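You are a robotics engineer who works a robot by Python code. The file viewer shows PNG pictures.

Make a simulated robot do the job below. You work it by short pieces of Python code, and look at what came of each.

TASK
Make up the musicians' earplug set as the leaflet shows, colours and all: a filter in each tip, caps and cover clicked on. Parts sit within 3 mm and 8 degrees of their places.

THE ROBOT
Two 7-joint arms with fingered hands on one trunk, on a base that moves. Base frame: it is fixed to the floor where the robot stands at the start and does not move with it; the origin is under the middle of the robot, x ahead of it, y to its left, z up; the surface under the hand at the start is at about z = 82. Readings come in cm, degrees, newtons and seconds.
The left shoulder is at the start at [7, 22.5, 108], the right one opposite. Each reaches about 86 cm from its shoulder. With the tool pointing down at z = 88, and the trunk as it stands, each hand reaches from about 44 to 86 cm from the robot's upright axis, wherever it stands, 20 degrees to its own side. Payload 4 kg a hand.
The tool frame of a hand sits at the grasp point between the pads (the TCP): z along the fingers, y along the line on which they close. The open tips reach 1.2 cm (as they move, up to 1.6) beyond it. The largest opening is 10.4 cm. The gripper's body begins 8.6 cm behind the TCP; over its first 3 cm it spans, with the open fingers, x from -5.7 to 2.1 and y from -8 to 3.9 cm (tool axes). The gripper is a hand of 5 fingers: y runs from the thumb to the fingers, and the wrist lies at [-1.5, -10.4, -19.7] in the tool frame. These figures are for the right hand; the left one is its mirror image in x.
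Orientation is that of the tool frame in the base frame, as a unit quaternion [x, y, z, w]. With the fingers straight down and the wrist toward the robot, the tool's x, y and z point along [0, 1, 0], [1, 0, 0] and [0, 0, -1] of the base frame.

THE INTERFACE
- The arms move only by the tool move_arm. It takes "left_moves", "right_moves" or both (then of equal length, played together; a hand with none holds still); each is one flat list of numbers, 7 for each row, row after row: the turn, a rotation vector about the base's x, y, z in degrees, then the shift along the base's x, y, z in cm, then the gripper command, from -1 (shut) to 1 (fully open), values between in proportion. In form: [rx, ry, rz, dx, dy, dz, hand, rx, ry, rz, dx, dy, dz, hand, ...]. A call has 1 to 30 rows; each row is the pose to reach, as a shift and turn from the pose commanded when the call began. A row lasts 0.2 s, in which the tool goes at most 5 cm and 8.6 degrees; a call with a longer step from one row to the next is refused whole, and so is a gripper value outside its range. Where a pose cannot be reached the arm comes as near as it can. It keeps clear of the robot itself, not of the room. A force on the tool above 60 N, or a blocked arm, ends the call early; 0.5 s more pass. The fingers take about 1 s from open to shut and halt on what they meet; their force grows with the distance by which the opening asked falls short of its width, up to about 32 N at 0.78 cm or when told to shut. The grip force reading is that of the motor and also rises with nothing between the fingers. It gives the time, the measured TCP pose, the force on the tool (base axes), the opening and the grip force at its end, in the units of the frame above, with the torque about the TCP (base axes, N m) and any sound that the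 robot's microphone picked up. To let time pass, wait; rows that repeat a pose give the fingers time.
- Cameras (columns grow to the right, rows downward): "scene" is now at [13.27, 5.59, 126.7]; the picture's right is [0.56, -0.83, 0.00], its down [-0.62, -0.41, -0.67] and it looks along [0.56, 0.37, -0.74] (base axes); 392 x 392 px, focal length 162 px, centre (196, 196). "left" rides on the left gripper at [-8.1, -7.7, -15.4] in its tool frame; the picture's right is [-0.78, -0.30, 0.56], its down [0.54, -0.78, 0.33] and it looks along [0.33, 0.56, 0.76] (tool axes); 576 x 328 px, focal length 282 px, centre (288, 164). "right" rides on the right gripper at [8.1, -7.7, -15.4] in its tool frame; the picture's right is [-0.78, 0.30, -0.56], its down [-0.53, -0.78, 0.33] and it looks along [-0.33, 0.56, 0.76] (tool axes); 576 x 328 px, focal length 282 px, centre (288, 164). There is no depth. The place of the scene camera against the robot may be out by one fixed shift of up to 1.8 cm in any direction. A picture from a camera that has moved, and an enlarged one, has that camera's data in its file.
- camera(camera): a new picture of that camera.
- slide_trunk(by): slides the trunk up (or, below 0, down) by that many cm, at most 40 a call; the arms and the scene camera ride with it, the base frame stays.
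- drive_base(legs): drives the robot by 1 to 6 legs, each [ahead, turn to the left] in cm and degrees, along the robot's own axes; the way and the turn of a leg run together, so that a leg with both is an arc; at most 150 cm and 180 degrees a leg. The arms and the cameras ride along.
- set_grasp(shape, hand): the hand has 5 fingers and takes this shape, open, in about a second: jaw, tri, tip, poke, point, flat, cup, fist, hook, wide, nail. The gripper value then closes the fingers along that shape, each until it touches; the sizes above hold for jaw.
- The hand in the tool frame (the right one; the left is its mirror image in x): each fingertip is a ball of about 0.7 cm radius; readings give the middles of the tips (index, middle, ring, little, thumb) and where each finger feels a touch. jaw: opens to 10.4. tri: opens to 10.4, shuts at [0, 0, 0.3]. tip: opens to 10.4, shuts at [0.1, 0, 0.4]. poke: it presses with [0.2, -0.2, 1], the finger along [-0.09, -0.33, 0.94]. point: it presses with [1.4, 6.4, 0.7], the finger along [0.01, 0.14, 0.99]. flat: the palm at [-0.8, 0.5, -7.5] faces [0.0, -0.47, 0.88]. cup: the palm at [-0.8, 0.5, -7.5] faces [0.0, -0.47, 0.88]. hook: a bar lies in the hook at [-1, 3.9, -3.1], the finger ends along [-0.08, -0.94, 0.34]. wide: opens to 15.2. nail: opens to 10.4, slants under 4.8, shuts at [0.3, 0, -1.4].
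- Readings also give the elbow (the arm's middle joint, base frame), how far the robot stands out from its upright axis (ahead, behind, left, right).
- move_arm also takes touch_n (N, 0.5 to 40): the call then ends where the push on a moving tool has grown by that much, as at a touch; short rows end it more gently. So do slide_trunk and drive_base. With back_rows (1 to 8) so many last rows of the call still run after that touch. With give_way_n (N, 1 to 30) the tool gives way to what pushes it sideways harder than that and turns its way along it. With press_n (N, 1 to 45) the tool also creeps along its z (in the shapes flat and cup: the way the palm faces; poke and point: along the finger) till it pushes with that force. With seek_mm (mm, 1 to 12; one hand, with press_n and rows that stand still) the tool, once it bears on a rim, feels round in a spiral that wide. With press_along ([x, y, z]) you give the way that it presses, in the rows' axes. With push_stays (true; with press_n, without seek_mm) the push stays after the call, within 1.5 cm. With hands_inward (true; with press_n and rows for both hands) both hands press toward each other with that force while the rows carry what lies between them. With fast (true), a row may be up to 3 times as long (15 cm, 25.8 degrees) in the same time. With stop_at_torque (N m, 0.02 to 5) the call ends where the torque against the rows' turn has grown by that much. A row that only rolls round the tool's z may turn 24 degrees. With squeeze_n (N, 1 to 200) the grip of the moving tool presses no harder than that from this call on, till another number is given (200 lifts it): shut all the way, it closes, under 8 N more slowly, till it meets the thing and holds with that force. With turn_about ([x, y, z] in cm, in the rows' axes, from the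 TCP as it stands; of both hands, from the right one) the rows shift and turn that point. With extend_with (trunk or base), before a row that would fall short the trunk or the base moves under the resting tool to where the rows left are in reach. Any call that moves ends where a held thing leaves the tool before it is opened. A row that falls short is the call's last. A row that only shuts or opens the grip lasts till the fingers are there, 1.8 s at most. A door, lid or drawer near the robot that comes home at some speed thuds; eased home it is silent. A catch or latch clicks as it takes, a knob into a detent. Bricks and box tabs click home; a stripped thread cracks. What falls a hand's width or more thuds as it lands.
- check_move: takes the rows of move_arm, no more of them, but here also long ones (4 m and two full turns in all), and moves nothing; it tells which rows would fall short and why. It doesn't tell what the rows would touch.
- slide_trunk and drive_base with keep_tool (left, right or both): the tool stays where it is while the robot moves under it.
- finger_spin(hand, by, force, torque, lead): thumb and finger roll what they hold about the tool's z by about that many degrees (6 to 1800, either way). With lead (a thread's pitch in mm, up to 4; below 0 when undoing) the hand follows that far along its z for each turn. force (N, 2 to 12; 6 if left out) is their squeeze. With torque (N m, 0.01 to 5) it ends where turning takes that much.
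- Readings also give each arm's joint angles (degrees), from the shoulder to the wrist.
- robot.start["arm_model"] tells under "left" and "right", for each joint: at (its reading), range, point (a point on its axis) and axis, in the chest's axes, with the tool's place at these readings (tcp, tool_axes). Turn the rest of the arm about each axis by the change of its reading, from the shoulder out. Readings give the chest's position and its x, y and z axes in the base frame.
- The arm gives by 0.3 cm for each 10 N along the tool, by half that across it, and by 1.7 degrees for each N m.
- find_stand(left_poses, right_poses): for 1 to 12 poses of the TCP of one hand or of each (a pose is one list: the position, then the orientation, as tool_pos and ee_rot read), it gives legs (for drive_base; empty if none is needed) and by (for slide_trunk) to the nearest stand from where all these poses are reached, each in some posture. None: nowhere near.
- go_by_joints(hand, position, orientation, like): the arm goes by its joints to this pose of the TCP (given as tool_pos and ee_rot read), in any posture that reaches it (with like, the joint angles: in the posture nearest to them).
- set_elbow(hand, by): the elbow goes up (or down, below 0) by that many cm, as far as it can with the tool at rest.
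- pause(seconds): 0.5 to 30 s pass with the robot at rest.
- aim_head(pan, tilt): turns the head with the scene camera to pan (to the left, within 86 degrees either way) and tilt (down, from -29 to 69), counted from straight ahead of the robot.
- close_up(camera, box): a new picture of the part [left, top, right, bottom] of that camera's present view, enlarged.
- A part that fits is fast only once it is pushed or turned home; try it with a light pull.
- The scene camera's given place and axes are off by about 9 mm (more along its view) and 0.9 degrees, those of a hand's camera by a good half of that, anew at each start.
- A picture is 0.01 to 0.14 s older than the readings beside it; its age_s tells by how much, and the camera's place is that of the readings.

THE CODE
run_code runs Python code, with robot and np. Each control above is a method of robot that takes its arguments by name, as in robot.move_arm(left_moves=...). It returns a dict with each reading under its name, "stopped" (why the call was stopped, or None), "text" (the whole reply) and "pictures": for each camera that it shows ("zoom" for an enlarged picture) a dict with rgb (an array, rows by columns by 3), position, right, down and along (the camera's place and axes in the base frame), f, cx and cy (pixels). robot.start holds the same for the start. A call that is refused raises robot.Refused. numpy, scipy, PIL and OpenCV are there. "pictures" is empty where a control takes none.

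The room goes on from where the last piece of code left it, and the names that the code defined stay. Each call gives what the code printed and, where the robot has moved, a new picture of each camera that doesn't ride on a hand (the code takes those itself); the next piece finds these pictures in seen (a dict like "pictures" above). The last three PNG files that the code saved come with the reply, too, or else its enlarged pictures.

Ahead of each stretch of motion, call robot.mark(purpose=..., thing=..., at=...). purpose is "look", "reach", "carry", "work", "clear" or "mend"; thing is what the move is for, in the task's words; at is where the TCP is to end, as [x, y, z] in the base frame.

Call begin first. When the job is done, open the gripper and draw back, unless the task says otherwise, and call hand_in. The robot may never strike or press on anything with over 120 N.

Request:
begin()

```text
The code runs in /workdir/runs/start0.
time: 0.0
left_tool_pos: [36.53, 48.86, 107.28]
left_ee_rot: [0.706, 0.708, -0.001, 0.001]
left_force: [0.1, -0.8, 0.5]
left_moment: [-0.04, 0.02, -0.02]
left_grip_width: 10.37
left_grasp_force: 0.1
left_shape: jaw
left_fingertips: [[-0.58, 5.72, 0.35], [1.07, 5.87, 0.39], [2.8, 6.01, -0.05], [4.29, 5.7, -1.93], [0.01, -5.94, 0.17]]
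left_joint angles: [1.9, 76.6, 51.0, 112.7, 85.5, -108.0, 12.8]
left_elbow: [8.57, 55.11, 101.57]
right_tool_pos: [55.01, 4.6, 107.64]
right_ee_rot: [0.708, 0.707, 0.0, 0.0]
right_force: [0.0, -0.2, 0.1]
right_moment: [-0.01, 0.03, 0.0]
right_grip_width: 10.37
right_grasp_force: 0.1
right_shape: jaw
right_fingertips: [[0.55, 5.83, 0.29], [-1.12, 5.85, 0.39], [-2.81, 5.81, 0.06], [-4.28, 5.67, -1.84], [-0.07, -5.88, 0.18]]
right_joint angles: [106.0, 9.0, -75.4, 86.4, -111.7, 99.2, -107.0]
right_elbow: [38.61, -25.72, 117.47]
trunk travel left (down, up): [-57.5, 36.5]
robot x, y, heading: [0.18, 0.2, -0.1]
stands out: [62.6, 27.0, 61.3, 32.4]
chest position: [0.0, -0.09, 108.03]
chest axes: [[1.0, 0.0, -0.0002], [0.0, 1.0, -0.0002], [0.0002, 0.0002, 1.0]]
head pan, tilt: [34.0, 47.9]
at 0 s; pictures: scene
```

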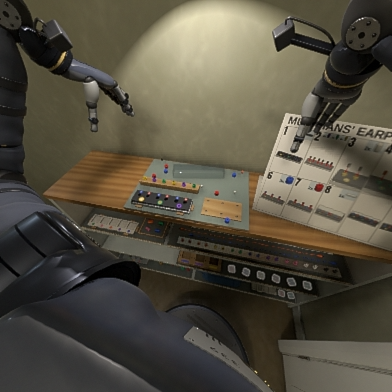

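```python
from PIL import Image
import numpy as np
print(robot.start.keys())
p=robot.start['pictures']['scene']
print({k:v for k,v in p.items() if k!='rgb'})
def save(pic,name,scale=1):
    im=Image.fromarray(pic['rgb'])
    if scale!=1: im=im.resize((int(im.width*scale),int(im.height*scale)),Image.LANCZOS)
    im.save(name)
r=robot.close_up(camera='scene',box=[120,140,260,240]); z1=r['pictures']['zoom']; save(z1,'a.png');print({k:v for k,v in z1.items() if k!='rgb'}, z1['rgb'].shape)
r=robot.close_up(camera='scene',box=[250,100,392,242]); z2=r['pictures']['zoom']; save(z2,'b.png')
print(robot.start['arm_model'])
```

```text
dict_keys(['stopped', 'text', 'time', 'left_tool_pos', 'left_ee_rot', 'left_force', 'left_moment', 'left_grip_width', 'left_grasp_force', 'left_shape', 'left_fingertips', 'left_joint angles', 'left_elbow', 'right_tool_pos', 'right_ee_rot', 'right_force', 'right_moment', 'right_grip_width', 'right_grasp_force', 'right_shape', 'right_fingertips', 'right_joint angles', 'right_elbow', 'trunk travel left (down, up)', 'robot x, y, heading', 'stands out', 'chest position', 'chest axes', 'head pan, tilt', 'pictures', 'arm_model'])
{'position': array([ 13.27,   5.59, 126.7 ]), 'right': array([ 5.588e-01, -8.293e-01,  1.000e-04]), 'down': array([-0.6156, -0.4149, -0.67  ]), 'along': array([ 0.5557,  0.3743, -0.7424]), 'f': 161.5, 'cx': 196.0, 'cy': 196.0, 'age_s': 0.029}
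{'position': array([ 13.27,   5.59, 126.7 ]), 'right': array([ 5.588e-01, -8.293e-01,  1.000e-04]), 'down': array([-0.6156, -0.4149, -0.67  ]), 'along': array([ 0.5557,  0.3743, -0.7424]), 'f': 452.3, 'cx': 212.8, 'cy': 212.8, 'age_s': 0.029} (392, 392, 3)
{'left': {'at': [1.85, 76.65, 51.04, 112.7, 85.53, -108.03, 12.75], 'range': [[-66.0, 170.0], [-23.0, 147.0], [-147.0, 147.0], [2.0, 144.0], [-164.0, 164.0], [-115.0, 115.0], [-172.0, 172.0]], 'point': [[6.98, 15.48, 0.01], [6.98, 22.48, 0.01], [7.06, 32.11, -2.27], [8.44, 54.94, -6.04], [14.42, 54.8, 2.12], [26.1, 50.37, 19.1], [29.41, 50.37, 14.71]], 'axis': [[0.0, -1.0, -0.0002], [0.9995, 0.0, 0.0325], [-0.0075, -0.973, 0.2306], [0.797, -0.1451, -0.5862], [-0.5542, 0.2099, -0.8055], [-0.177, -0.9753, -0.1323], [-0.6018, 0.0009, 0.7986]], 'slides': [False, False, False, False, False, False, False], 'tcp': [36.54, 48.85, -0.63], 'tool_axes': [[0.0008, 1.0, -0.0005], [1.0, -0.0008, 0.0], [0.0, -0.0005, -1.0]]}, 'right': {'at': [105.97, 8.98, -75.37, 86.4, -111.71, 99.15, -107.03], 'range': [[-66.0, 170.0], [-23.0, 147.0], [-147.0, 147.0], [2.0, 144.0], [-164.0, 164.0], [-115.0, 115.0], [-172.0, 172.0]], 'point': [[6.98, -15.52, 0.0], [6.98, -22.52, 0.0], [16.38, -24.07, 2.69], [38.47, -25.77, 9.54], [41.7, -16.83, 13.04], [44.55, 3.06, 19.39], [47.86, 3.06, 14.99]], 'axis': [[0.0, -1.0, -0.0002], [0.2753, 0.0002, -0.9614], [0.9496, -0.1562, 0.2719], [-0.3043, -0.2498, 0.9193], [0.1351, 0.9439, 0.3012], [-0.7635, 0.2929, -0.5755], [0.602, 0.0001, -0.7985]], 'slides': [False, False, False, False, False, False, False], 'tcp': [54.99, 4.57, -0.34], 'tool_axes': [[0.0, 1.0, 0.0001], [1.0, 0.0, 0.0002], [0.0002, 0.0001, -1.0]]}}
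at 0 s; pictures: a.png, b.png
```

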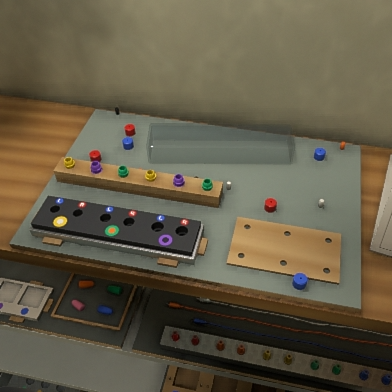

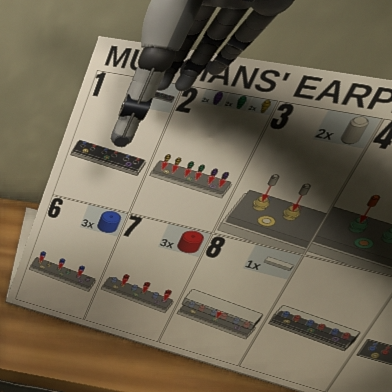

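```python
def mosaic(cam,box,step=64):
    l,t,r_,b=box
    nx=int(np.ceil((r_-l)/step)); ny=int(np.ceil((b-t)/step))
    rows=[];first=None
    for j in range(ny):
        row=[]
        for i in range(nx):
            z=robot.close_up(camera=cam,box=[l+i*step,t+j*step,l+(i+1)*step,t+(j+1)*step])['pictures']['zoom']
            if first is None: first=z
            row.append(z['rgb'])
        rows.append(np.hstack(row))
    out=dict(first); out['rgb']=np.vstack(rows)
    return out
m=mosaic('scene',[120,145,264,241],48); save(m,'a.png'); print(m['rgb'].shape,m['f'],m['cx'],m['cy'])
m2=mosaic('scene',[248,105,392,249],48); save(m2,'b.png')
L=robot.camera(camera='left')['pictures']['left']; R=robot.camera(camera='right')['pictures']['right']
Image.fromarray(np.vstack([L['rgb'],R['rgb']])).resize((1152,1312),Image.LANCZOS).save('c.png')
for q in (L,R): print({k:v for k,v in q.items() if k!='rgb'})
```

```text
(784, 1176, 3) 1319.1 620.7 416.5
{'position': array([ 28.95,  40.7 , 122.8 ]), 'right': array([-0.2969, -0.7768, -0.5552]), 'down': array([-0.7768,  0.5347, -0.3327]), 'along': array([ 0.5554,  0.3325, -0.7622]), 'f': 282.5, 'cx': 288.0, 'cy': 164.0, 'age_s': 0.047}
{'position': array([ 47.44,  12.73, 123.09]), 'right': array([ 0.2969, -0.7764,  0.5558]), 'down': array([-0.7769, -0.5349, -0.3323]), 'along': array([ 0.5553, -0.3332, -0.762 ]), 'f': 282.5, 'cx': 288.0, 'cy': 164.0, 'age_s': 0.042}
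at 0 s; pictures: a.png, b.png, c.png
```

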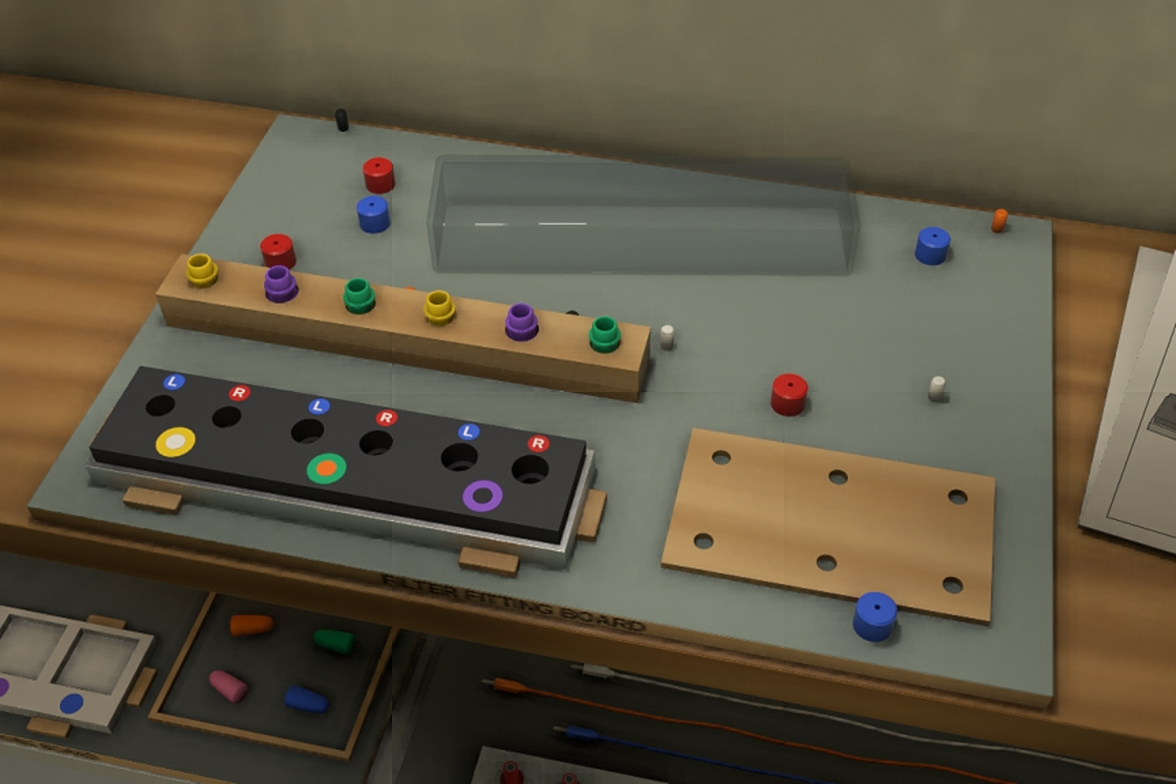

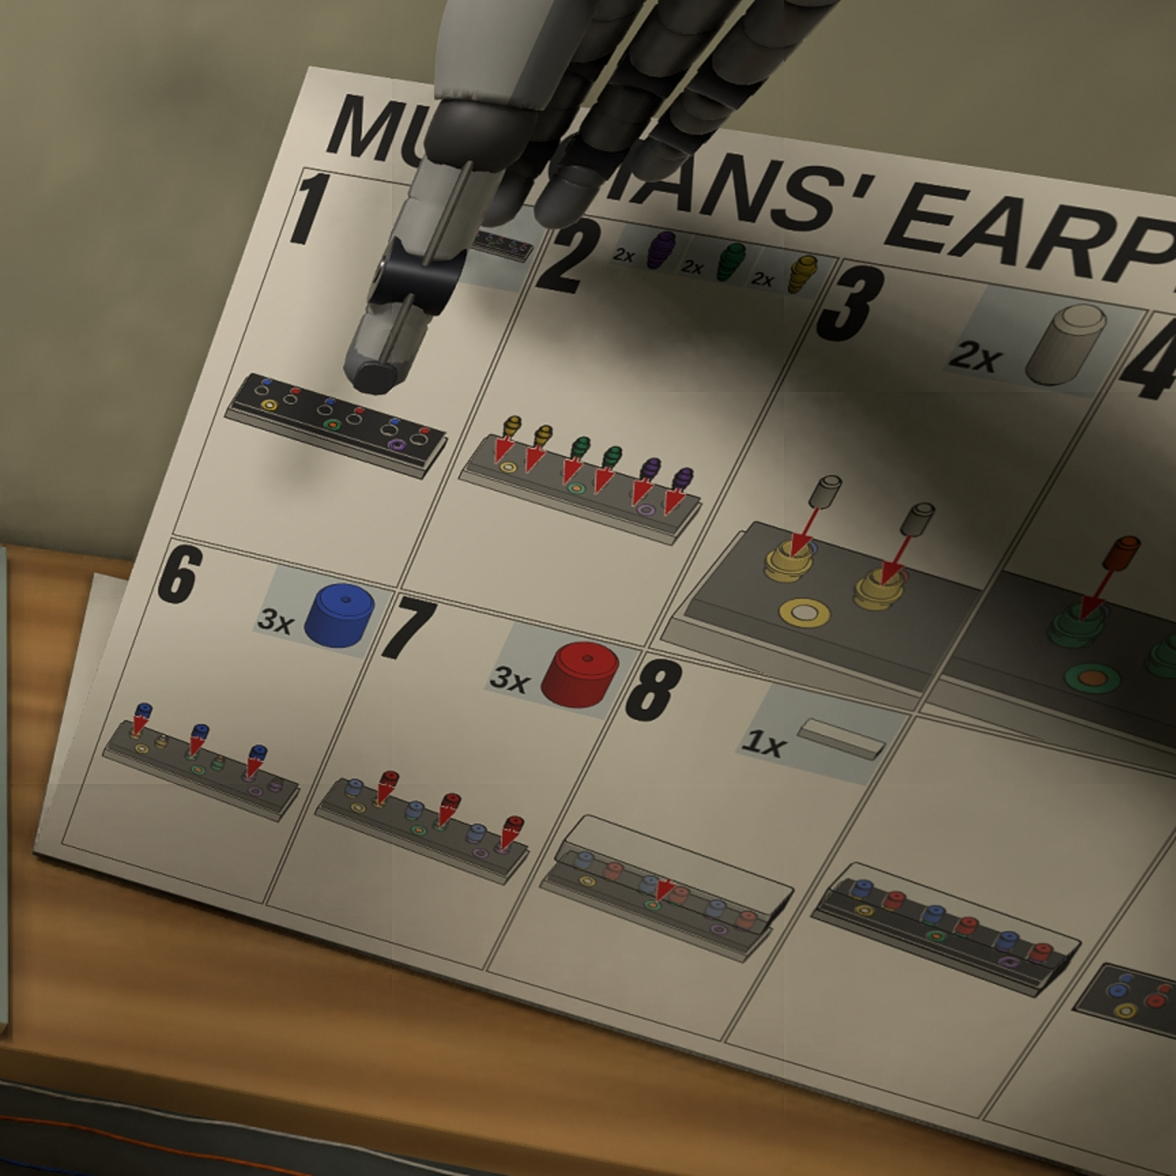

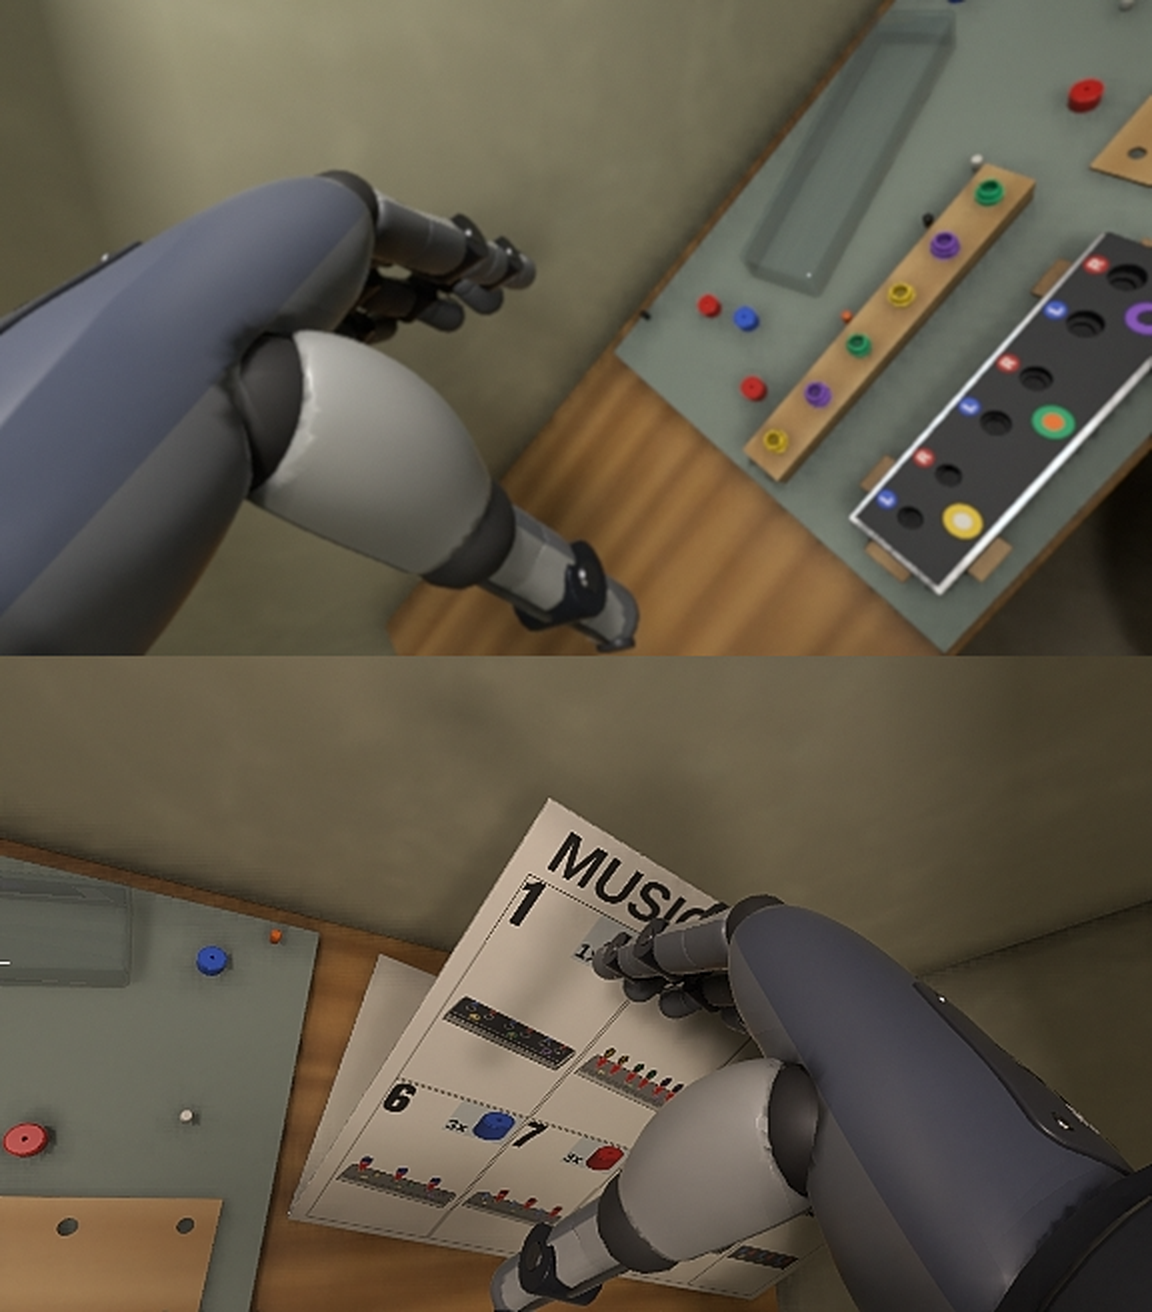

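```python
S0=m; L0=L; R0=R
robot.mark(purpose='look',thing='leaflet',at=[55,4.6,107.6])
r=robot.aim_head(pan=-5,tilt=45); print(r['text'])
s=robot.camera(camera='scene')['pictures']['scene']; save(s,'a.png',2)
print({k:v for k,v in s.items() if k!='rgb'})
```

```text
time: 1.4
left_tool_pos: [36.53, 48.86, 107.28]
left_ee_rot: [0.706, 0.708, -0.001, 0.001]
left_force: [-1.0, -0.7, 0.6]
left_moment: [0.01, 0.02, -0.02]
left_grip_width: 10.37
left_grasp_force: 0.1
left_shape: jaw
left_fingertips: [[-0.58, 5.72, 0.35], [1.07, 5.87, 0.39], [2.8, 6.01, -0.05], [4.29, 5.7, -1.93], [0.01, -5.94, 0.17]]
left_joint angles: [1.9, 76.6, 51.0, 112.7, 85.5, -108.0, 12.8]
left_elbow: [8.57, 55.11, 101.57]
right_tool_pos: [55.01, 4.6, 107.64]
right_ee_rot: [0.708, 0.707, 0.0, 0.0]
right_force: [0.3, 0.6, 0.1]
right_moment: [-0.02, 0.03, 0.01]
right_grip_width: 10.37
right_grasp_force: 0.0
right_shape: jaw
right_fingertips: [[0.55, 5.83, 0.29], [-1.12, 5.85, 0.39], [-2.81, 5.81, 0.06], [-4.28, 5.67, -1.84], [-0.07, -5.88, 0.18]]
right_joint angles: [106.0, 9.0, -75.4, 86.4, -111.7, 99.2, -107.0]
right_elbow: [38.61, -25.72, 117.47]
trunk travel left (down, up): [-57.5, 36.5]
robot x, y, heading: [0.18, 0.2, -0.1]
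stands out: [62.6, 27.0, 61.3, 32.4]
chest position: [-0.01, -0.09, 108.03]
chest axes: [[1.0, 0.0, -0.0001], [0.0, 1.0, -0.0002], [0.0001, 0.0002, 1.0]]
head pan, tilt: [-5.1, 45.0]
{'position': array([ 15.28,  -0.88, 127.21]), 'right': array([-8.840e-02, -9.961e-01,  2.000e-04]), 'down': array([-0.7047,  0.0624, -0.7067]), 'along': array([ 0.704 , -0.0626, -0.7075]), 'f': 161.5, 'cx': 196.0, 'cy': 196.0, 'age_s': 0.019}
at 1 s; pictures: scene, a.png
```

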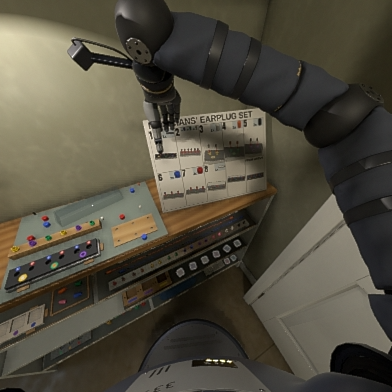

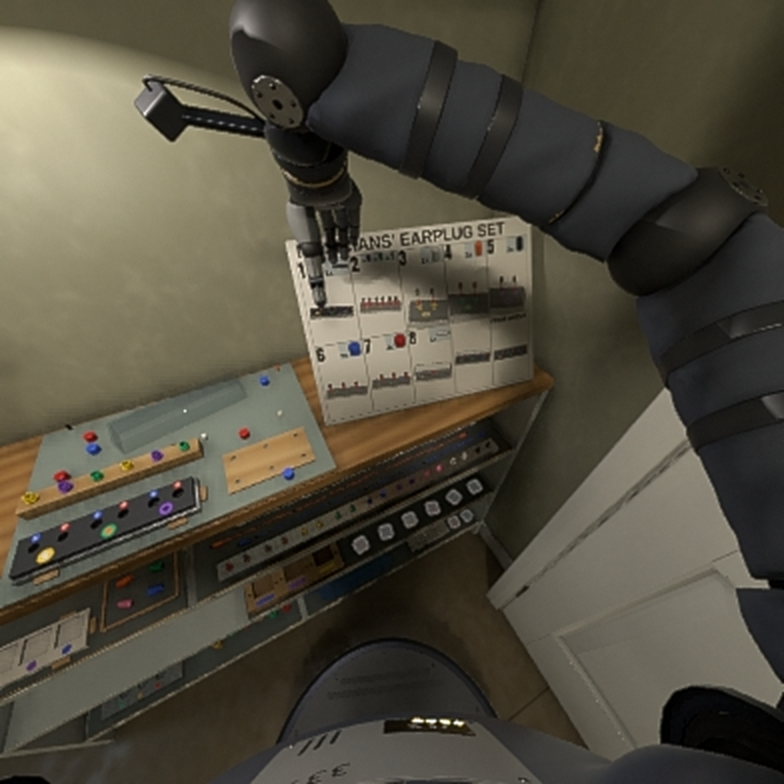

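```python
m=mosaic('scene',[170,104,272,206],34); save(m,'a.png')
S1=mosaic('scene',[0,175,180,310],45); save(S1,'b.png')
```

```text
at 1 s; pictures: a.png, b.png
```

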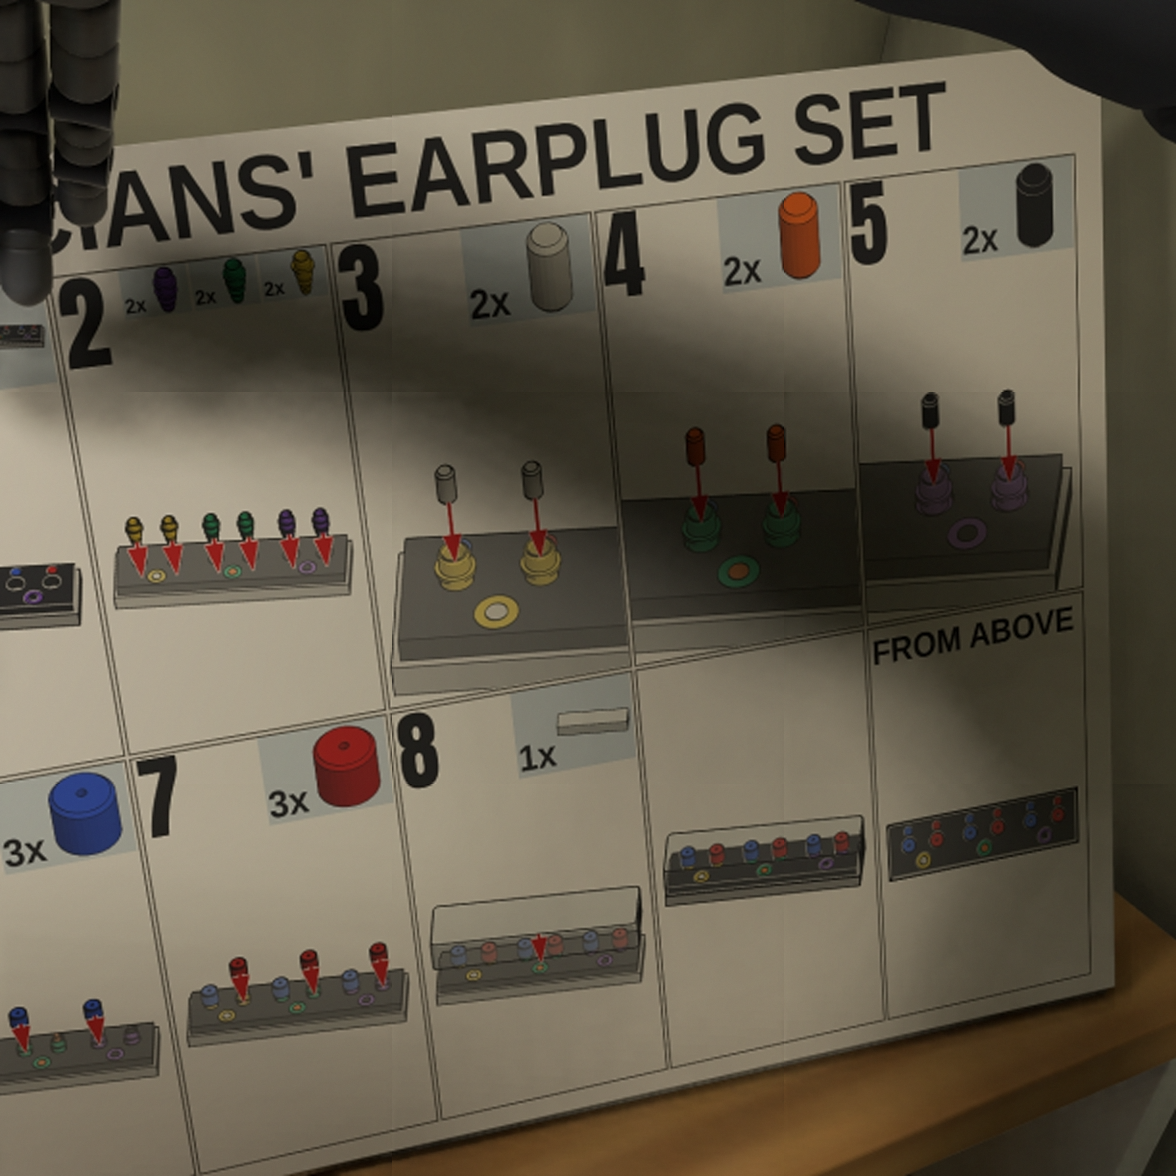

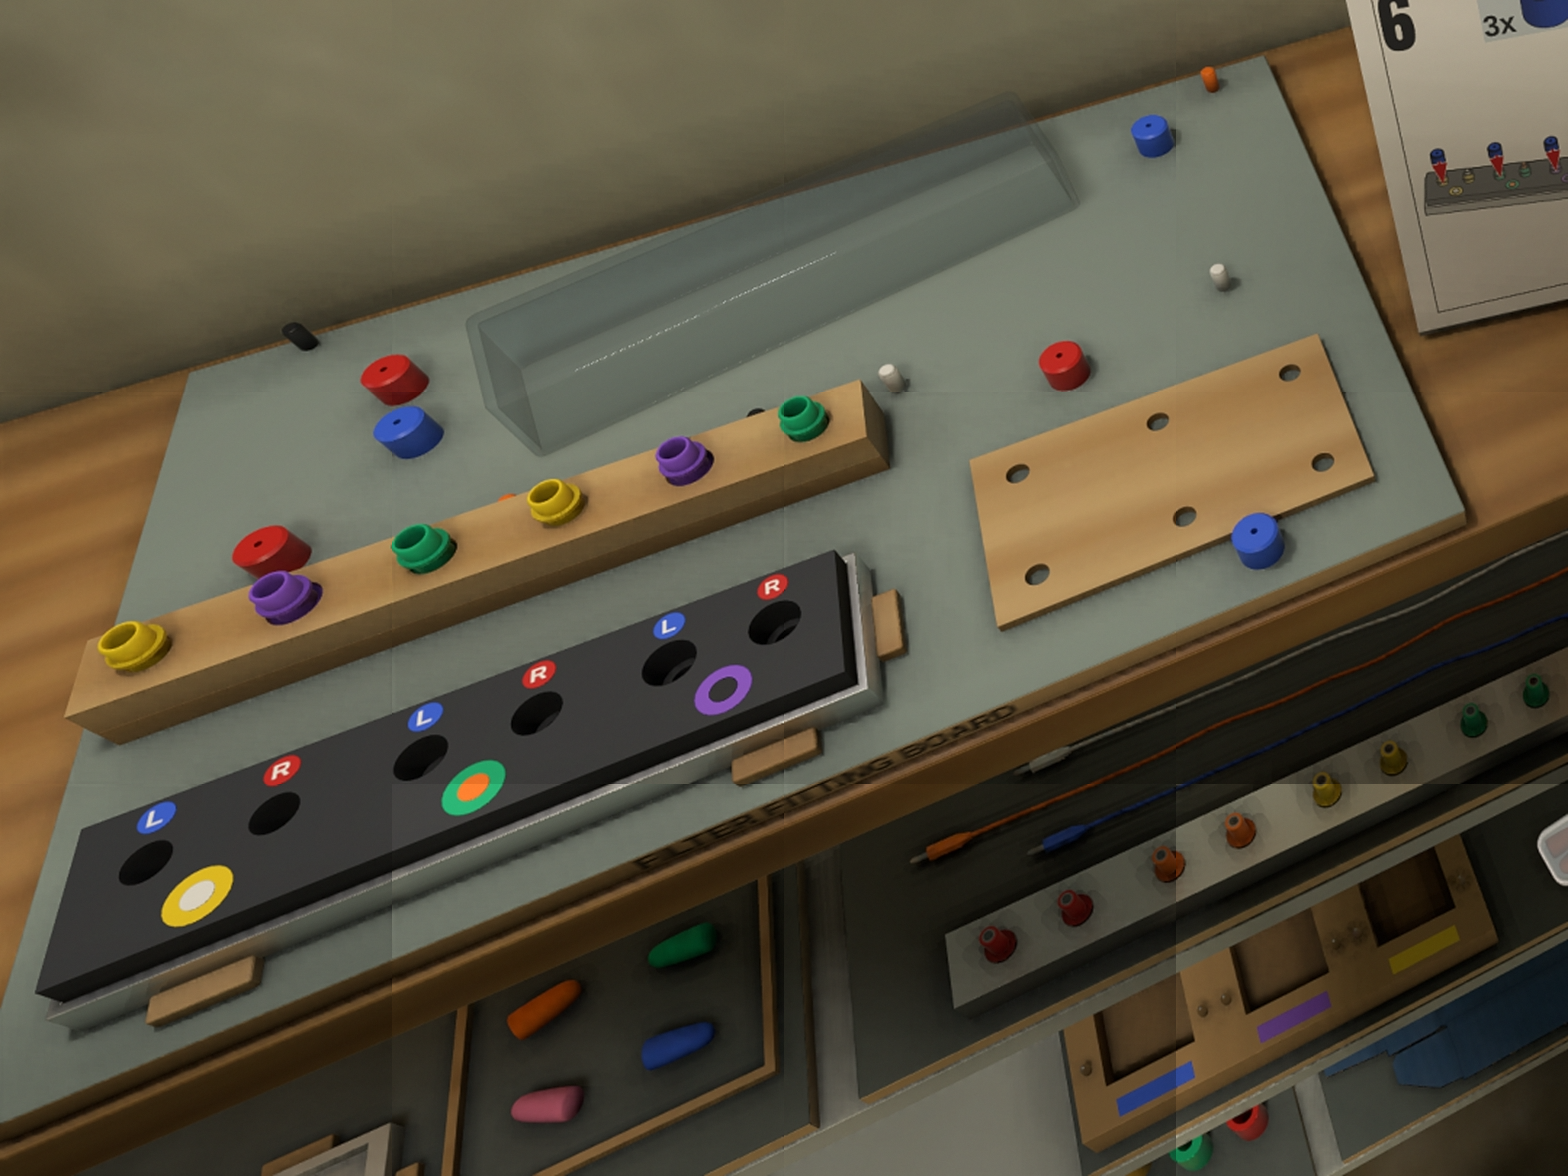

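```python
def mosaic(cam,box,step=64,stepy=None):
    l,t,r_,b=box
    if stepy is None: stepy=step
    nx=int(np.ceil((r_-l)/step)); ny=int(np.ceil((b-t)/stepy))
    rows=[];first=None
    for j in range(ny):
        row=[]
        for i in range(nx):
            z=robot.close_up(camera=cam,box=[l+i*step,t+j*stepy,l+(i+1)*step,t+(j+1)*stepy])['pictures']['zoom']
            if first is None: first=z
            row.append(z['rgb'])
        rows.append(np.hstack(row))
    out=dict(first); out['rgb']=np.vstack(rows)
    return out
z=robot.close_up(camera='left',box=[300,0,444,82])['pictures']['zoom']; print(z['rgb'].shape,z['f'],z['cx'],z['cy'])
z=robot.close_up(camera='left',box=[300,0,400,100])['pictures']['zoom']; print(z['rgb'].shape,z['f'],z['cx'],z['cy'])
L1=mosaic('left',[288,0,576,328],144,82); save(L1,'a.png'); print(L1['rgb'].shape)
R1=mosaic('right',[0,82,288,328],144,82); save(R1,'b.png')
def ray(p,u,v):
    d=p['along']+p['right']*(u-p['cx'])/p['f']+p['down']*(v-p['cy'])/p['f']
    return np.array(p['position'],float),d/np.linalg.norm(d)
def onz(p,u,v,z):
    o,d=ray(p,u,v); return o+d*(z-o[2])/d[2]
def proj(p,X):
    d=np.array(X,float)-p['position']; w=d@p['along']
    return np.stack([p['cx']+p['f']*(d@p['right'])/w,p['cy']+p['f']*(d@p['down'])/w],-1)
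def tri(*obs):
    A=np.zeros((3,3));b=np.zeros(3);rs=[]
    for p,u,v in obs:
        o,d=ray(p,u,v);M=np.eye(3)-np.outer(d,d);A+=M;b+=M@o;rs.append((o,M))
    X=np.linalg.solve(A,b)
    return X,[round(float(np.linalg.norm(M@(X-o))),2) for o,M in rs]
np.set_printoptions(precision=2,suppress=True,linewidth=150)
```

```text
(328, 576, 3) 1130.1 -48.0 656.0
(328, 576, 3) 926.7 84.6 537.9
(1312, 1152, 3)
at 1 s; pictures: a.png, b.png
```

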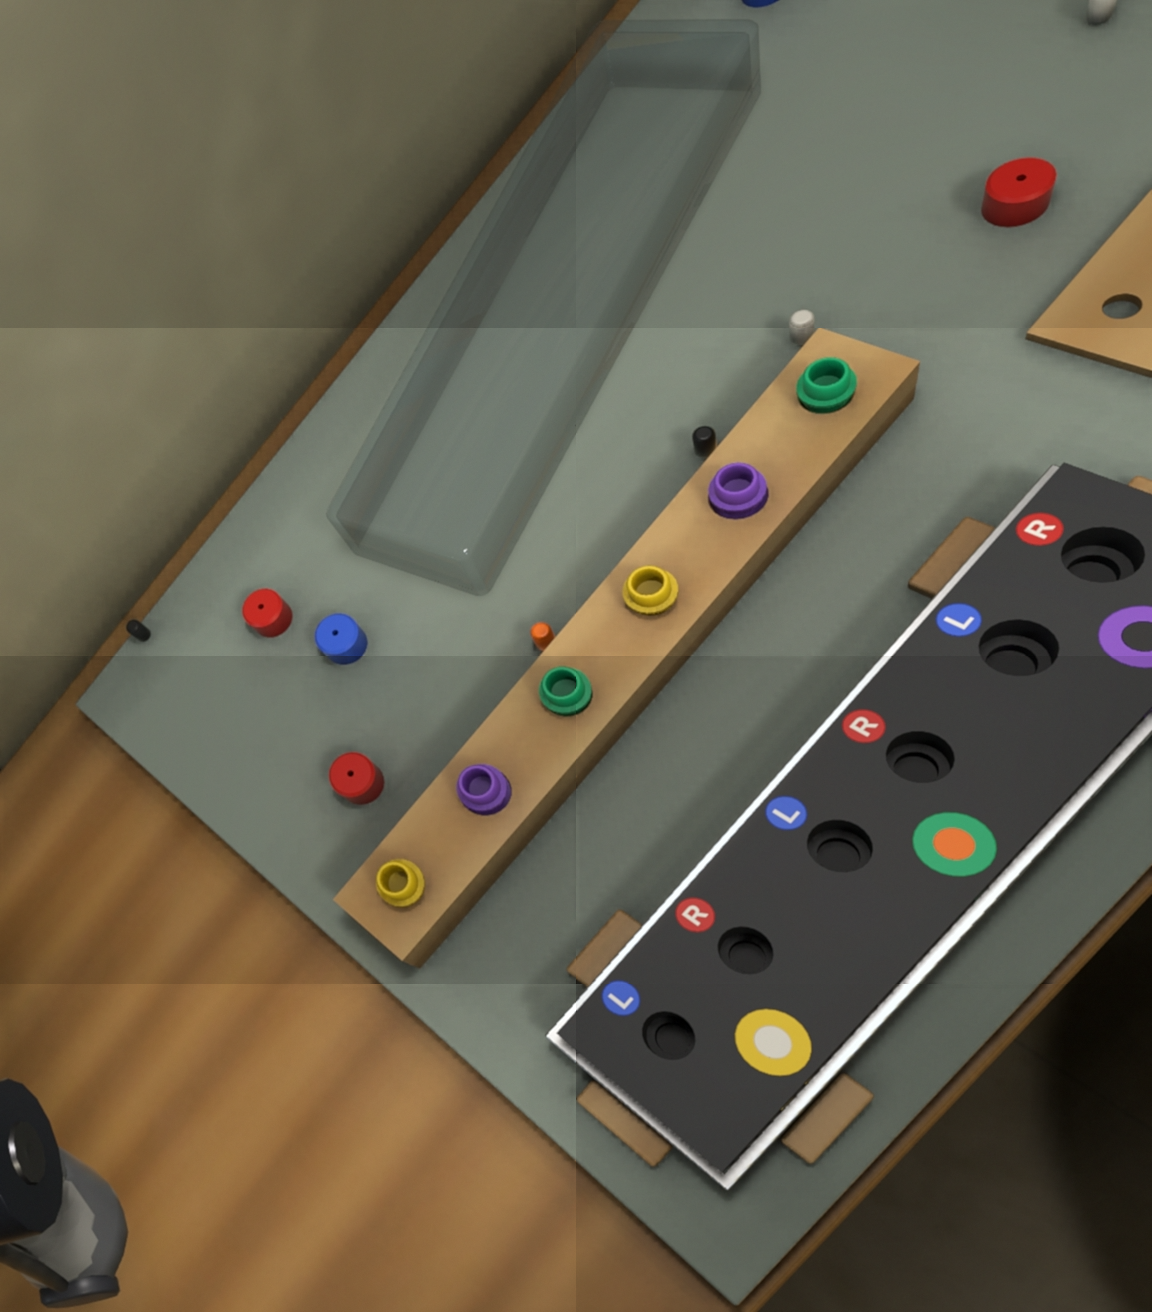

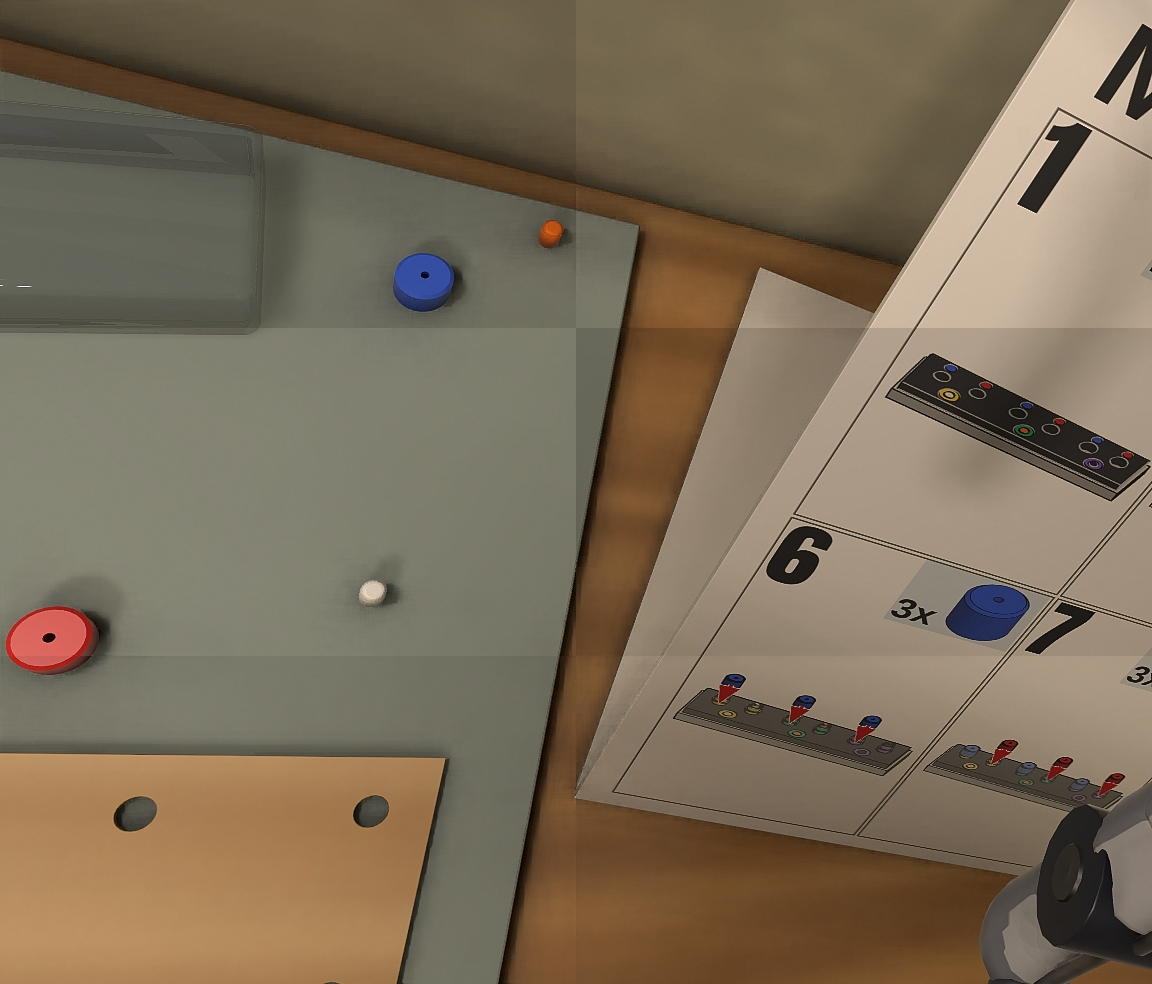

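```python
obs={
'L1':[(S0,174,382),(S1,156,817),(L1,620,998)],
'R1':[(S0,239,393),(S1,281,770),(L1,694,915)],
'L2':[(S0,317,406),(S1,425,717),(L1,786,813)],
'R2':[(S0,386,418),(S1,539,674),(L1,863,726)],
'L3':[(S0,468,432),(S1,669,626),(L1,958,620)],
'R3':[(S0,538,443),(S1,772,586),(L1,1039,529)],
'ringY':[(S0,175,441),(S1,197,896),(L1,773,1042)],
'ringG':[(S0,326,468),(S1,473,787),(L1,954,844)],
'capRfar':[(S0,378,165),(S1,386,369),(L1,261,607)],
'capBfar':[(S0,372,204),(S1,399,421),(L1,335,633)],
'capRnear':[(S0,276,243),(S1,258,544),(L1,350,773)],
'capRmid':[(S0,790,381),(S1,1061,351),(L1,1021,178),(R1,49,637)],
'capBright':[(S0,934,236),(S1,1149,125),(R1,425,275)],
'matBL':[(S0,280,114),(S1,189,372),(L1,77,706)],
'matBR':[(S0,1052,219),(S1,1266,57),(R1,638,225)],
'matFL':[(S0,30,509),(L1,738,1303)],
'tip1':[(S0,201,261),(S1,125,635),(L1,398,877)],
'tip2':[(S0,279,274),(S1,277,585),(L1,481,782)],
'tip3':[(S0,358,286),(S1,416,538),(L1,564,683)],
'tip4':[(S0,438,299),(S1,549,492),(L1,650,581)],
'tip5':[(S0,520,312),(S1,678,449),(L1,737,478)],
'tip6':[(S0,604,325),(S1,799,407),(L1,827,373)],
'rackFL':[(S0,157,294),(S1,66,715),(L1,405,960)],
'rackBR':[(S0,650,327),(S1,860,381),(L1,820,328)],
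'fW1':[(S0,667,329),(S1,888,371),(L1,802,317)],
'fW2':[(S0,938,381),(S1,1217,270),(R1,372,591)],
'fOfar':[(S0,1001,213),(S1,1208,72),(R1,553,228)],
'fKfar':[(S0,341,113),(S1,291,329),(L1,134,627)],
'fK1':[(S0,572,314),(S1,757,413),(L1,704,433)],
'fO1':[(S0,410,292),(S1,507,499),(L1,541,630)],
'boardhole':[(S0,721,457),(S1,1017,473),(L1,1121,306)],
'boardhole2':[(S0,838,477),(S1,1157,422),(R1,135,813)],
'boardhole3':[(S0,957,496),(S1,1289,372),(R1,371,811)],
}
P={}
for k,o in obs.items():
    P[k],e=tri(*o); print(k,P[k],e)
```

```text
L1 [34.52 42.68 85.8 ] [0.41, 0.61, 0.61]
R1 [35.6  39.85 85.87] [0.41, 0.59, 0.56]
L2 [36.86 36.45 85.97] [0.45, 0.61, 0.5]
R2 [37.96 33.63 86.  ] [0.43, 0.57, 0.47]
L3 [39.24 30.27 86.07] [0.45, 0.57, 0.42]
R3 [40.31 27.48 86.17] [0.45, 0.56, 0.4]
ringY [32.11 40.02 85.93] [0.44, 0.64, 0.64]
ringG [34.5  33.84 86.04] [0.43, 0.61, 0.55]
capRfar [51.9  46.32 84.76] [0.44, 0.47, 0.31]
capBfar [49.27 44.43 84.82] [0.43, 0.49, 0.35]
capRnear [44.41 46.41 84.77] [0.4, 0.49, 0.41]
capRmid [49.29 20.62 85.89] [0.65, 0.67, 0.45, 0.64]
capBright [60.63 19.2  86.93] [0.71, 0.54, 0.21]
matBL [53.64 55.37 83.33] [0.38, 0.43, 0.38]
matBR [66.13 15.4  85.85] [0.69, 0.63, 0.13]
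matFL [26.94 44.33 84.31] [0.48, 0.48]
tip1 [39.99 46.33 86.8 ] [0.43, 0.56, 0.53]
tip2 [41.35 42.72 86.81] [0.46, 0.58, 0.5]
tip3 [42.7  39.15 86.91] [0.46, 0.55, 0.42]
tip4 [44.03 35.57 87.03] [0.46, 0.54, 0.34]
tip5 [45.4  32.03 87.06] [0.5, 0.56, 0.29]
tip6 [46.74 28.5  87.15] [0.52, 0.57, 0.27]
rackFL [38.   47.52 85.72] [0.4, 0.58, 0.6]
rackBR [48.61 27.4  86.14] [0.47, 0.5, 0.24]
fW1 [49.75 27.17 85.21] [0.51, 0.52, 0.23]
fW2 [52.56 15.24 86.52] [0.67, 0.52, 0.18]
fOfar [63.97 17.32 86.89] [0.69, 0.56, 0.18]
fKfar [54.48 51.28 84.55] [0.38, 0.4, 0.28]
fK1 [48.21 31.35 85.12] [0.48, 0.54, 0.3]
fO1 [45.36 38.7  84.89] [0.38, 0.5, 0.37]
boardhole [45.11 21.55 84.59] [0.48, 0.55, 0.31]
boardhole2 [46.26 16.55 85.61] [0.66, 0.47, 0.2]
boardhole3 [48.02 12.15 85.68] [0.67, 0.53, 0.17]
at 1 s; pictures: none, as the robot has not moved
```

```python
from scipy.optimize import least_squares
from scipy.spatial.transform import Rotation as Rot
for p_,c in ((S0,'scene'),(S1,'scene'),(L1,'left'),(R1,'right')): p_['cam']=c
CAL={'scene':np.zeros(9),'left':np.zeros(9),'right':np.zeros(9)}
def corr(p,cal=None):
    c=(cal or CAL)[p['cam']]
    A=np.stack([p['right'],p['down'],p['along']],1)
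    U,_,Vt=np.linalg.svd(A);A=U@Vt
    A2=A@Rot.from_rotvec(np.radians(c[3:6])).as_matrix()
    q=dict(p); q['position']=p['position']+A@c[:3]+(c[6:9] if p['cam']=='scene' else 0)
    q['right'],q['down'],q['along']=A2.T
    return q
planes={'foam':['L1','R1','L2','R2','L3','R3','ringY','ringG'],'cap':['capRfar','capBfar','capRnear','capRmid','capBright'],
 'mat':['matBL','matBR','matFL'],'fil':['fW1','fW2','fOfar','fKfar','fK1','fO1'],'rack':['rackFL','rackBR'],'bh':['boardhole','boardhole2','boardhole3']}
def BA(obs,planes,P0,extra=None,verbose=True):
    keys=list(obs); 
    def unpack(x):
        cal={'scene':x[:9],'left':np.r_[x[9:15],0,0,0],'right':np.r_[x[15:21],0,0,0]}
        return cal,{k:x[21+3*i:24+3*i] for i,k in enumerate(keys)}
    def res(x):
        cal,pts=unpack(x); out=[]; cache={}
        for k in keys:
            for o in obs[k]:
                p,u,v=o[:3]; sg=o[3] if len(o)>3 else 1.5
                if id(p) not in cache: cache[id(p)]=corr(p,cal)
                out+=list((proj(cache[id(p)],pts[k])-[u,v])/sg)
        for g in planes.values():
            g=[k for k in g if k in pts]
            zs=np.array([pts[k][2] for k in g]); out+=list((zs-zs.mean())/0.04)
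        out+=list(x[:3]/0.6)+list(x[3:6]/0.6)+list(x[6:9]/0.8)
        for a in (9,15): out+=list(x[a:a+3]/0.3)+list(x[a+3:a+6]/0.33)
        if extra: out+=extra(cal,pts)
        return np.array(out)
    x0=np.r_[CAL['scene'],CAL['left'][:6],CAL['right'][:6],np.concatenate([P0[k] for k in keys])]
    s=least_squares(res,x0,loss='soft_l1',f_scale=2)
    cal,pts=unpack(s.x)
    if verbose:
        print('cost',s.cost,len(s.fun)); print(cal)
        for k in keys: print(k,pts[k],[np.round(proj(corr(o[0],cal),pts[k])-o[1:3],1).tolist() for o in obs[k]])
    return cal,pts
CAL,P=BA(obs,planes,P)
```

```text
cost 27.794225551755687 246
{'scene': array([-0.44,  0.47, -0.85, -0.63,  0.17, -0.  , -0.1 , -0.38,  0.46]), 'left': array([ 0.58,  0.22,  0.44, -0.12,  0.1 , -0.08,  0.  ,  0.  ,  0.  ]), 'right': array([ 0.22, -0.39, -0.49,  0.13,  0.07,  0.32,  0.  ,  0.  ,  0.  ])}
L1 [33.66 42.58 85.79] [[-0.5, -0.3], [0.1, -0.1], [0.2, -0.0]]
R1 [34.76 39.8  85.8 ] [[-0.4, -0.5], [0.3, -0.1], [0.1, 0.2]]
L2 [36.08 36.44 85.8 ] [[1.2, 0.2], [-0.2, -0.3], [-0.1, 0.7]]
R2 [37.2  33.64 85.8 ] [[-0.0, -0.5], [0.2, -0.3], [0.2, 0.4]]
L3 [38.52 30.3  85.79] [[-0.1, -0.5], [-0.0, -0.5], [0.3, 0.4]]
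R3 [39.64 27.52 85.8 ] [[-0.2, -0.3], [0.4, 0.2], [-0.0, 0.1]]
ringY [31.28 40.   85.8 ] [[-0.2, 0.9], [-0.0, -0.6], [-0.1, 0.2]]
ringG [33.73 33.87 85.8 ] [[-0.2, 0.0], [0.3, -0.1], [-0.1, 0.2]]
capRfar [50.8  45.98 84.91] [[-0.1, 0.2], [-0.5, -0.5], [0.4, -0.1]]
capBfar [48.25 44.16 84.91] [[0.1, 0.0], [-0.3, -0.2], [0.2, -0.2]]
capRnear [43.4  46.13 84.92] [[-0.6, -0.4], [0.5, -0.9], [0.3, 1.0]]
capRmid [49.22 20.78 84.93] [[0.8, 2.2], [-1.0, 3.2], [-0.7, -2.0], [-0.1, -0.6]]
capBright [61.84 19.74 84.92] [[0.7, -0.6], [0.4, 1.1], [-0.3, -0.4]]
matBL [52.37 54.82 83.59] [[-1.5, 0.1], [1.4, 0.6], [-0.9, -0.1]]
matBR [67.81 15.74 83.59] [[-0.6, 1.5], [-1.3, -0.3], [1.2, -0.1]]
matFL [26.34 44.27 83.56] [[-1.9, -1.2], [0.7, -0.8]]
tip1 [39.05 46.09 86.91] [[-0.1, 1.0], [-0.4, -0.0], [-0.1, -0.6]]
tip2 [40.46 42.56 86.82] [[0.6, 1.5], [-0.9, 0.6], [-0.3, -1.4]]
tip3 [41.84 39.06 86.85] [[0.4, 1.2], [-0.6, -0.3], [-0.1, -0.3]]
tip4 [43.24 35.53 86.89] [[1.2, 0.1], [-0.4, -0.2], [0.1, 0.5]]
tip5 [44.68 32.01 86.82] [[2.1, 0.3], [-0.9, -0.2], [0.0, 0.5]]
tip6 [46.08 28.49 86.82] [[1.9, 0.2], [-0.9, 0.6], [-0.1, -0.1]]
rackFL [37.07 47.29 85.81] [[-0.8, 0.1], [0.3, 1.0], [-0.4, -1.1]]
rackBR [47.95 27.39 85.8 ] [[-0.4, -0.2], [0.0, -1.0], [0.5, 0.5]]
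fW1 [49.11 27.15 84.82] [[0.5, 0.2], [-0.2, -1.0], [0.3, 0.8]]
fW2 [53.1  15.5  84.82] [[-0.0, -0.6], [0.1, -0.1], [-0.1, 0.3]]
fOfar [65.42 17.75 84.82] [[0.4, -0.5], [0.2, 0.2], [-0.3, 0.0]]
fKfar [53.22 50.77 84.82] [[-1.0, -0.6], [0.6, -0.6], [0.4, 0.5]]
fK1 [47.49 31.32 84.83] [[0.6, 0.1], [-0.2, 0.6], [-0.3, -0.2]]
fO1 [44.49 38.61 84.83] [[-0.7, -1.5], [1.0, 0.7], [-0.1, 0.3]]
boardhole [44.56 21.52 84.02] [[-0.3, -0.3], [0.8, 0.3], [-0.2, 0.2]]
boardhole2 [46.43 16.88 84.  ] [[-0.5, -1.1], [0.8, -0.6], [-0.2, 0.5]]
boardhole3 [48.26 12.25 84.02] [[-0.2, -0.5], [0.1, 0.6], [0.3, -0.1]]
at 1 s; pictures: none, as the robot has not moved
```

```python
import cv2
d=P['R3']-P['L1']; yaw=np.arctan2(d[0],-d[1]); print('yaw',np.degrees(yaw))
EU=np.array([np.sin(yaw),-np.cos(yaw),0]); EV=np.array([np.cos(yaw),np.sin(yaw),0]); EZ=np.array([0,0,1.])
def uv(X): X=np.array(X); return np.array([X@EU,X@EV,X[2]])
def xyz(u,v,z): return u*EU+v*EV+z*EZ
for k in P: print(k,uv(P[k]))
Sa=dict(robot.start['pictures']['scene']);Sa['cam']='scene'; L0['cam']='left';R0['cam']='right'
def warp(p,grid):
    q=proj(corr(p),grid).astype(np.float32)-0.5
    return cv2.remap(p['rgb'],q[...,0],q[...,1],cv2.INTER_LINEAR)
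def hp(im):
    g=np.log(im.astype(np.float32).mean(2)+5); return cv2.GaussianBlur(g,(0,0),2)-cv2.GaussianBlur(g,(0,0),10)
us,zs=np.meshgrid(np.arange(-32,-4,0.2),np.arange(104,88,-0.2))
for v in np.arange(68,84,1.0):
    g=us[...,None]*EU+v*EV+zs[...,None]*EZ
    a=warp(Sa,g);b=warp(L0,g)
    A_,B_=hp(a)[10:-10,10:-10],hp(b)[10:-10,10:-10]
    print(v,round(float(np.corrcoef(A_.ravel(),B_.ravel())[0,1]),3))
z1=robot.close_up(camera='scene',box=[178,122,202,134])['pictures']['zoom']
z2=robot.close_up(camera='left',box=[395,135,465,185])['pictures']['zoom']
z3=robot.close_up(camera='scene',box=[215,160,315,320])['pictures']['zoom']
save(z1,'a.png',2);save(z2,'b.png',2);save(z3,'c.png',2)
```

```text
yaw 21.667433511231682
L1 [-27.15  47.    85.79]
R1 [-24.15  47.    85.8 ]
L2 [-20.54  46.98  85.8 ]
R2 [-17.53  46.99  85.8 ]
L3 [-13.94  46.99  85.79]
R3 [-10.94  47.    85.8 ]
ringY [-25.62  43.84  85.8 ]
ringG [-19.02  43.85  85.8 ]
capRfar [-23.98  64.18  84.91]
capBfar [-23.23  61.15  84.91]
capRnear [-26.85  57.36  84.92]
capRmid [-1.14 53.41 84.93]
capBright [ 4.49 64.76 84.92]
matBL [-31.61  68.91  83.59]
matBR [10.4  68.83 83.59]
matFL [-31.42  40.82  83.56]
tip1 [-28.41  53.3   86.91]
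tip2 [-24.61  53.31  86.82]
tip3 [-20.85  53.31  86.85]
tip4 [-17.05  53.3   86.89]
tip5 [-13.25  53.34  86.82]
tip6 [-9.46 53.35 86.82]
rackFL [-30.26  51.91  85.81]
rackBR [-7.75 54.67 85.8 ]
fW1 [-7.1  55.66 84.82]
fW2 [ 5.2  55.07 84.82]
fOfar [ 7.66 67.35 84.82]
fKfar [-27.54  68.21  84.82]
fK1 [-11.58  55.7   84.83]
fO1 [-19.45  55.6   84.83]
boardhole [-3.55 49.35 84.02]
boardhole2 [ 1.45 49.38 84.  ]
boardhole3 [ 6.43 49.38 84.02]
68.0 0.054
69.0 0.038
70.0 0.018
71.0 -0.016
72.0 -0.057
73.0 -0.085
74.0 -0.085
75.0 -0.064
76.0 -0.021
77.0 0.021
78.0 0.042
79.0 0.047
80.0 0.033
81.0 0.009
82.0 -0.024
83.0 -0.06
at 1 s; pictures: a.png, b.png, c.png
```

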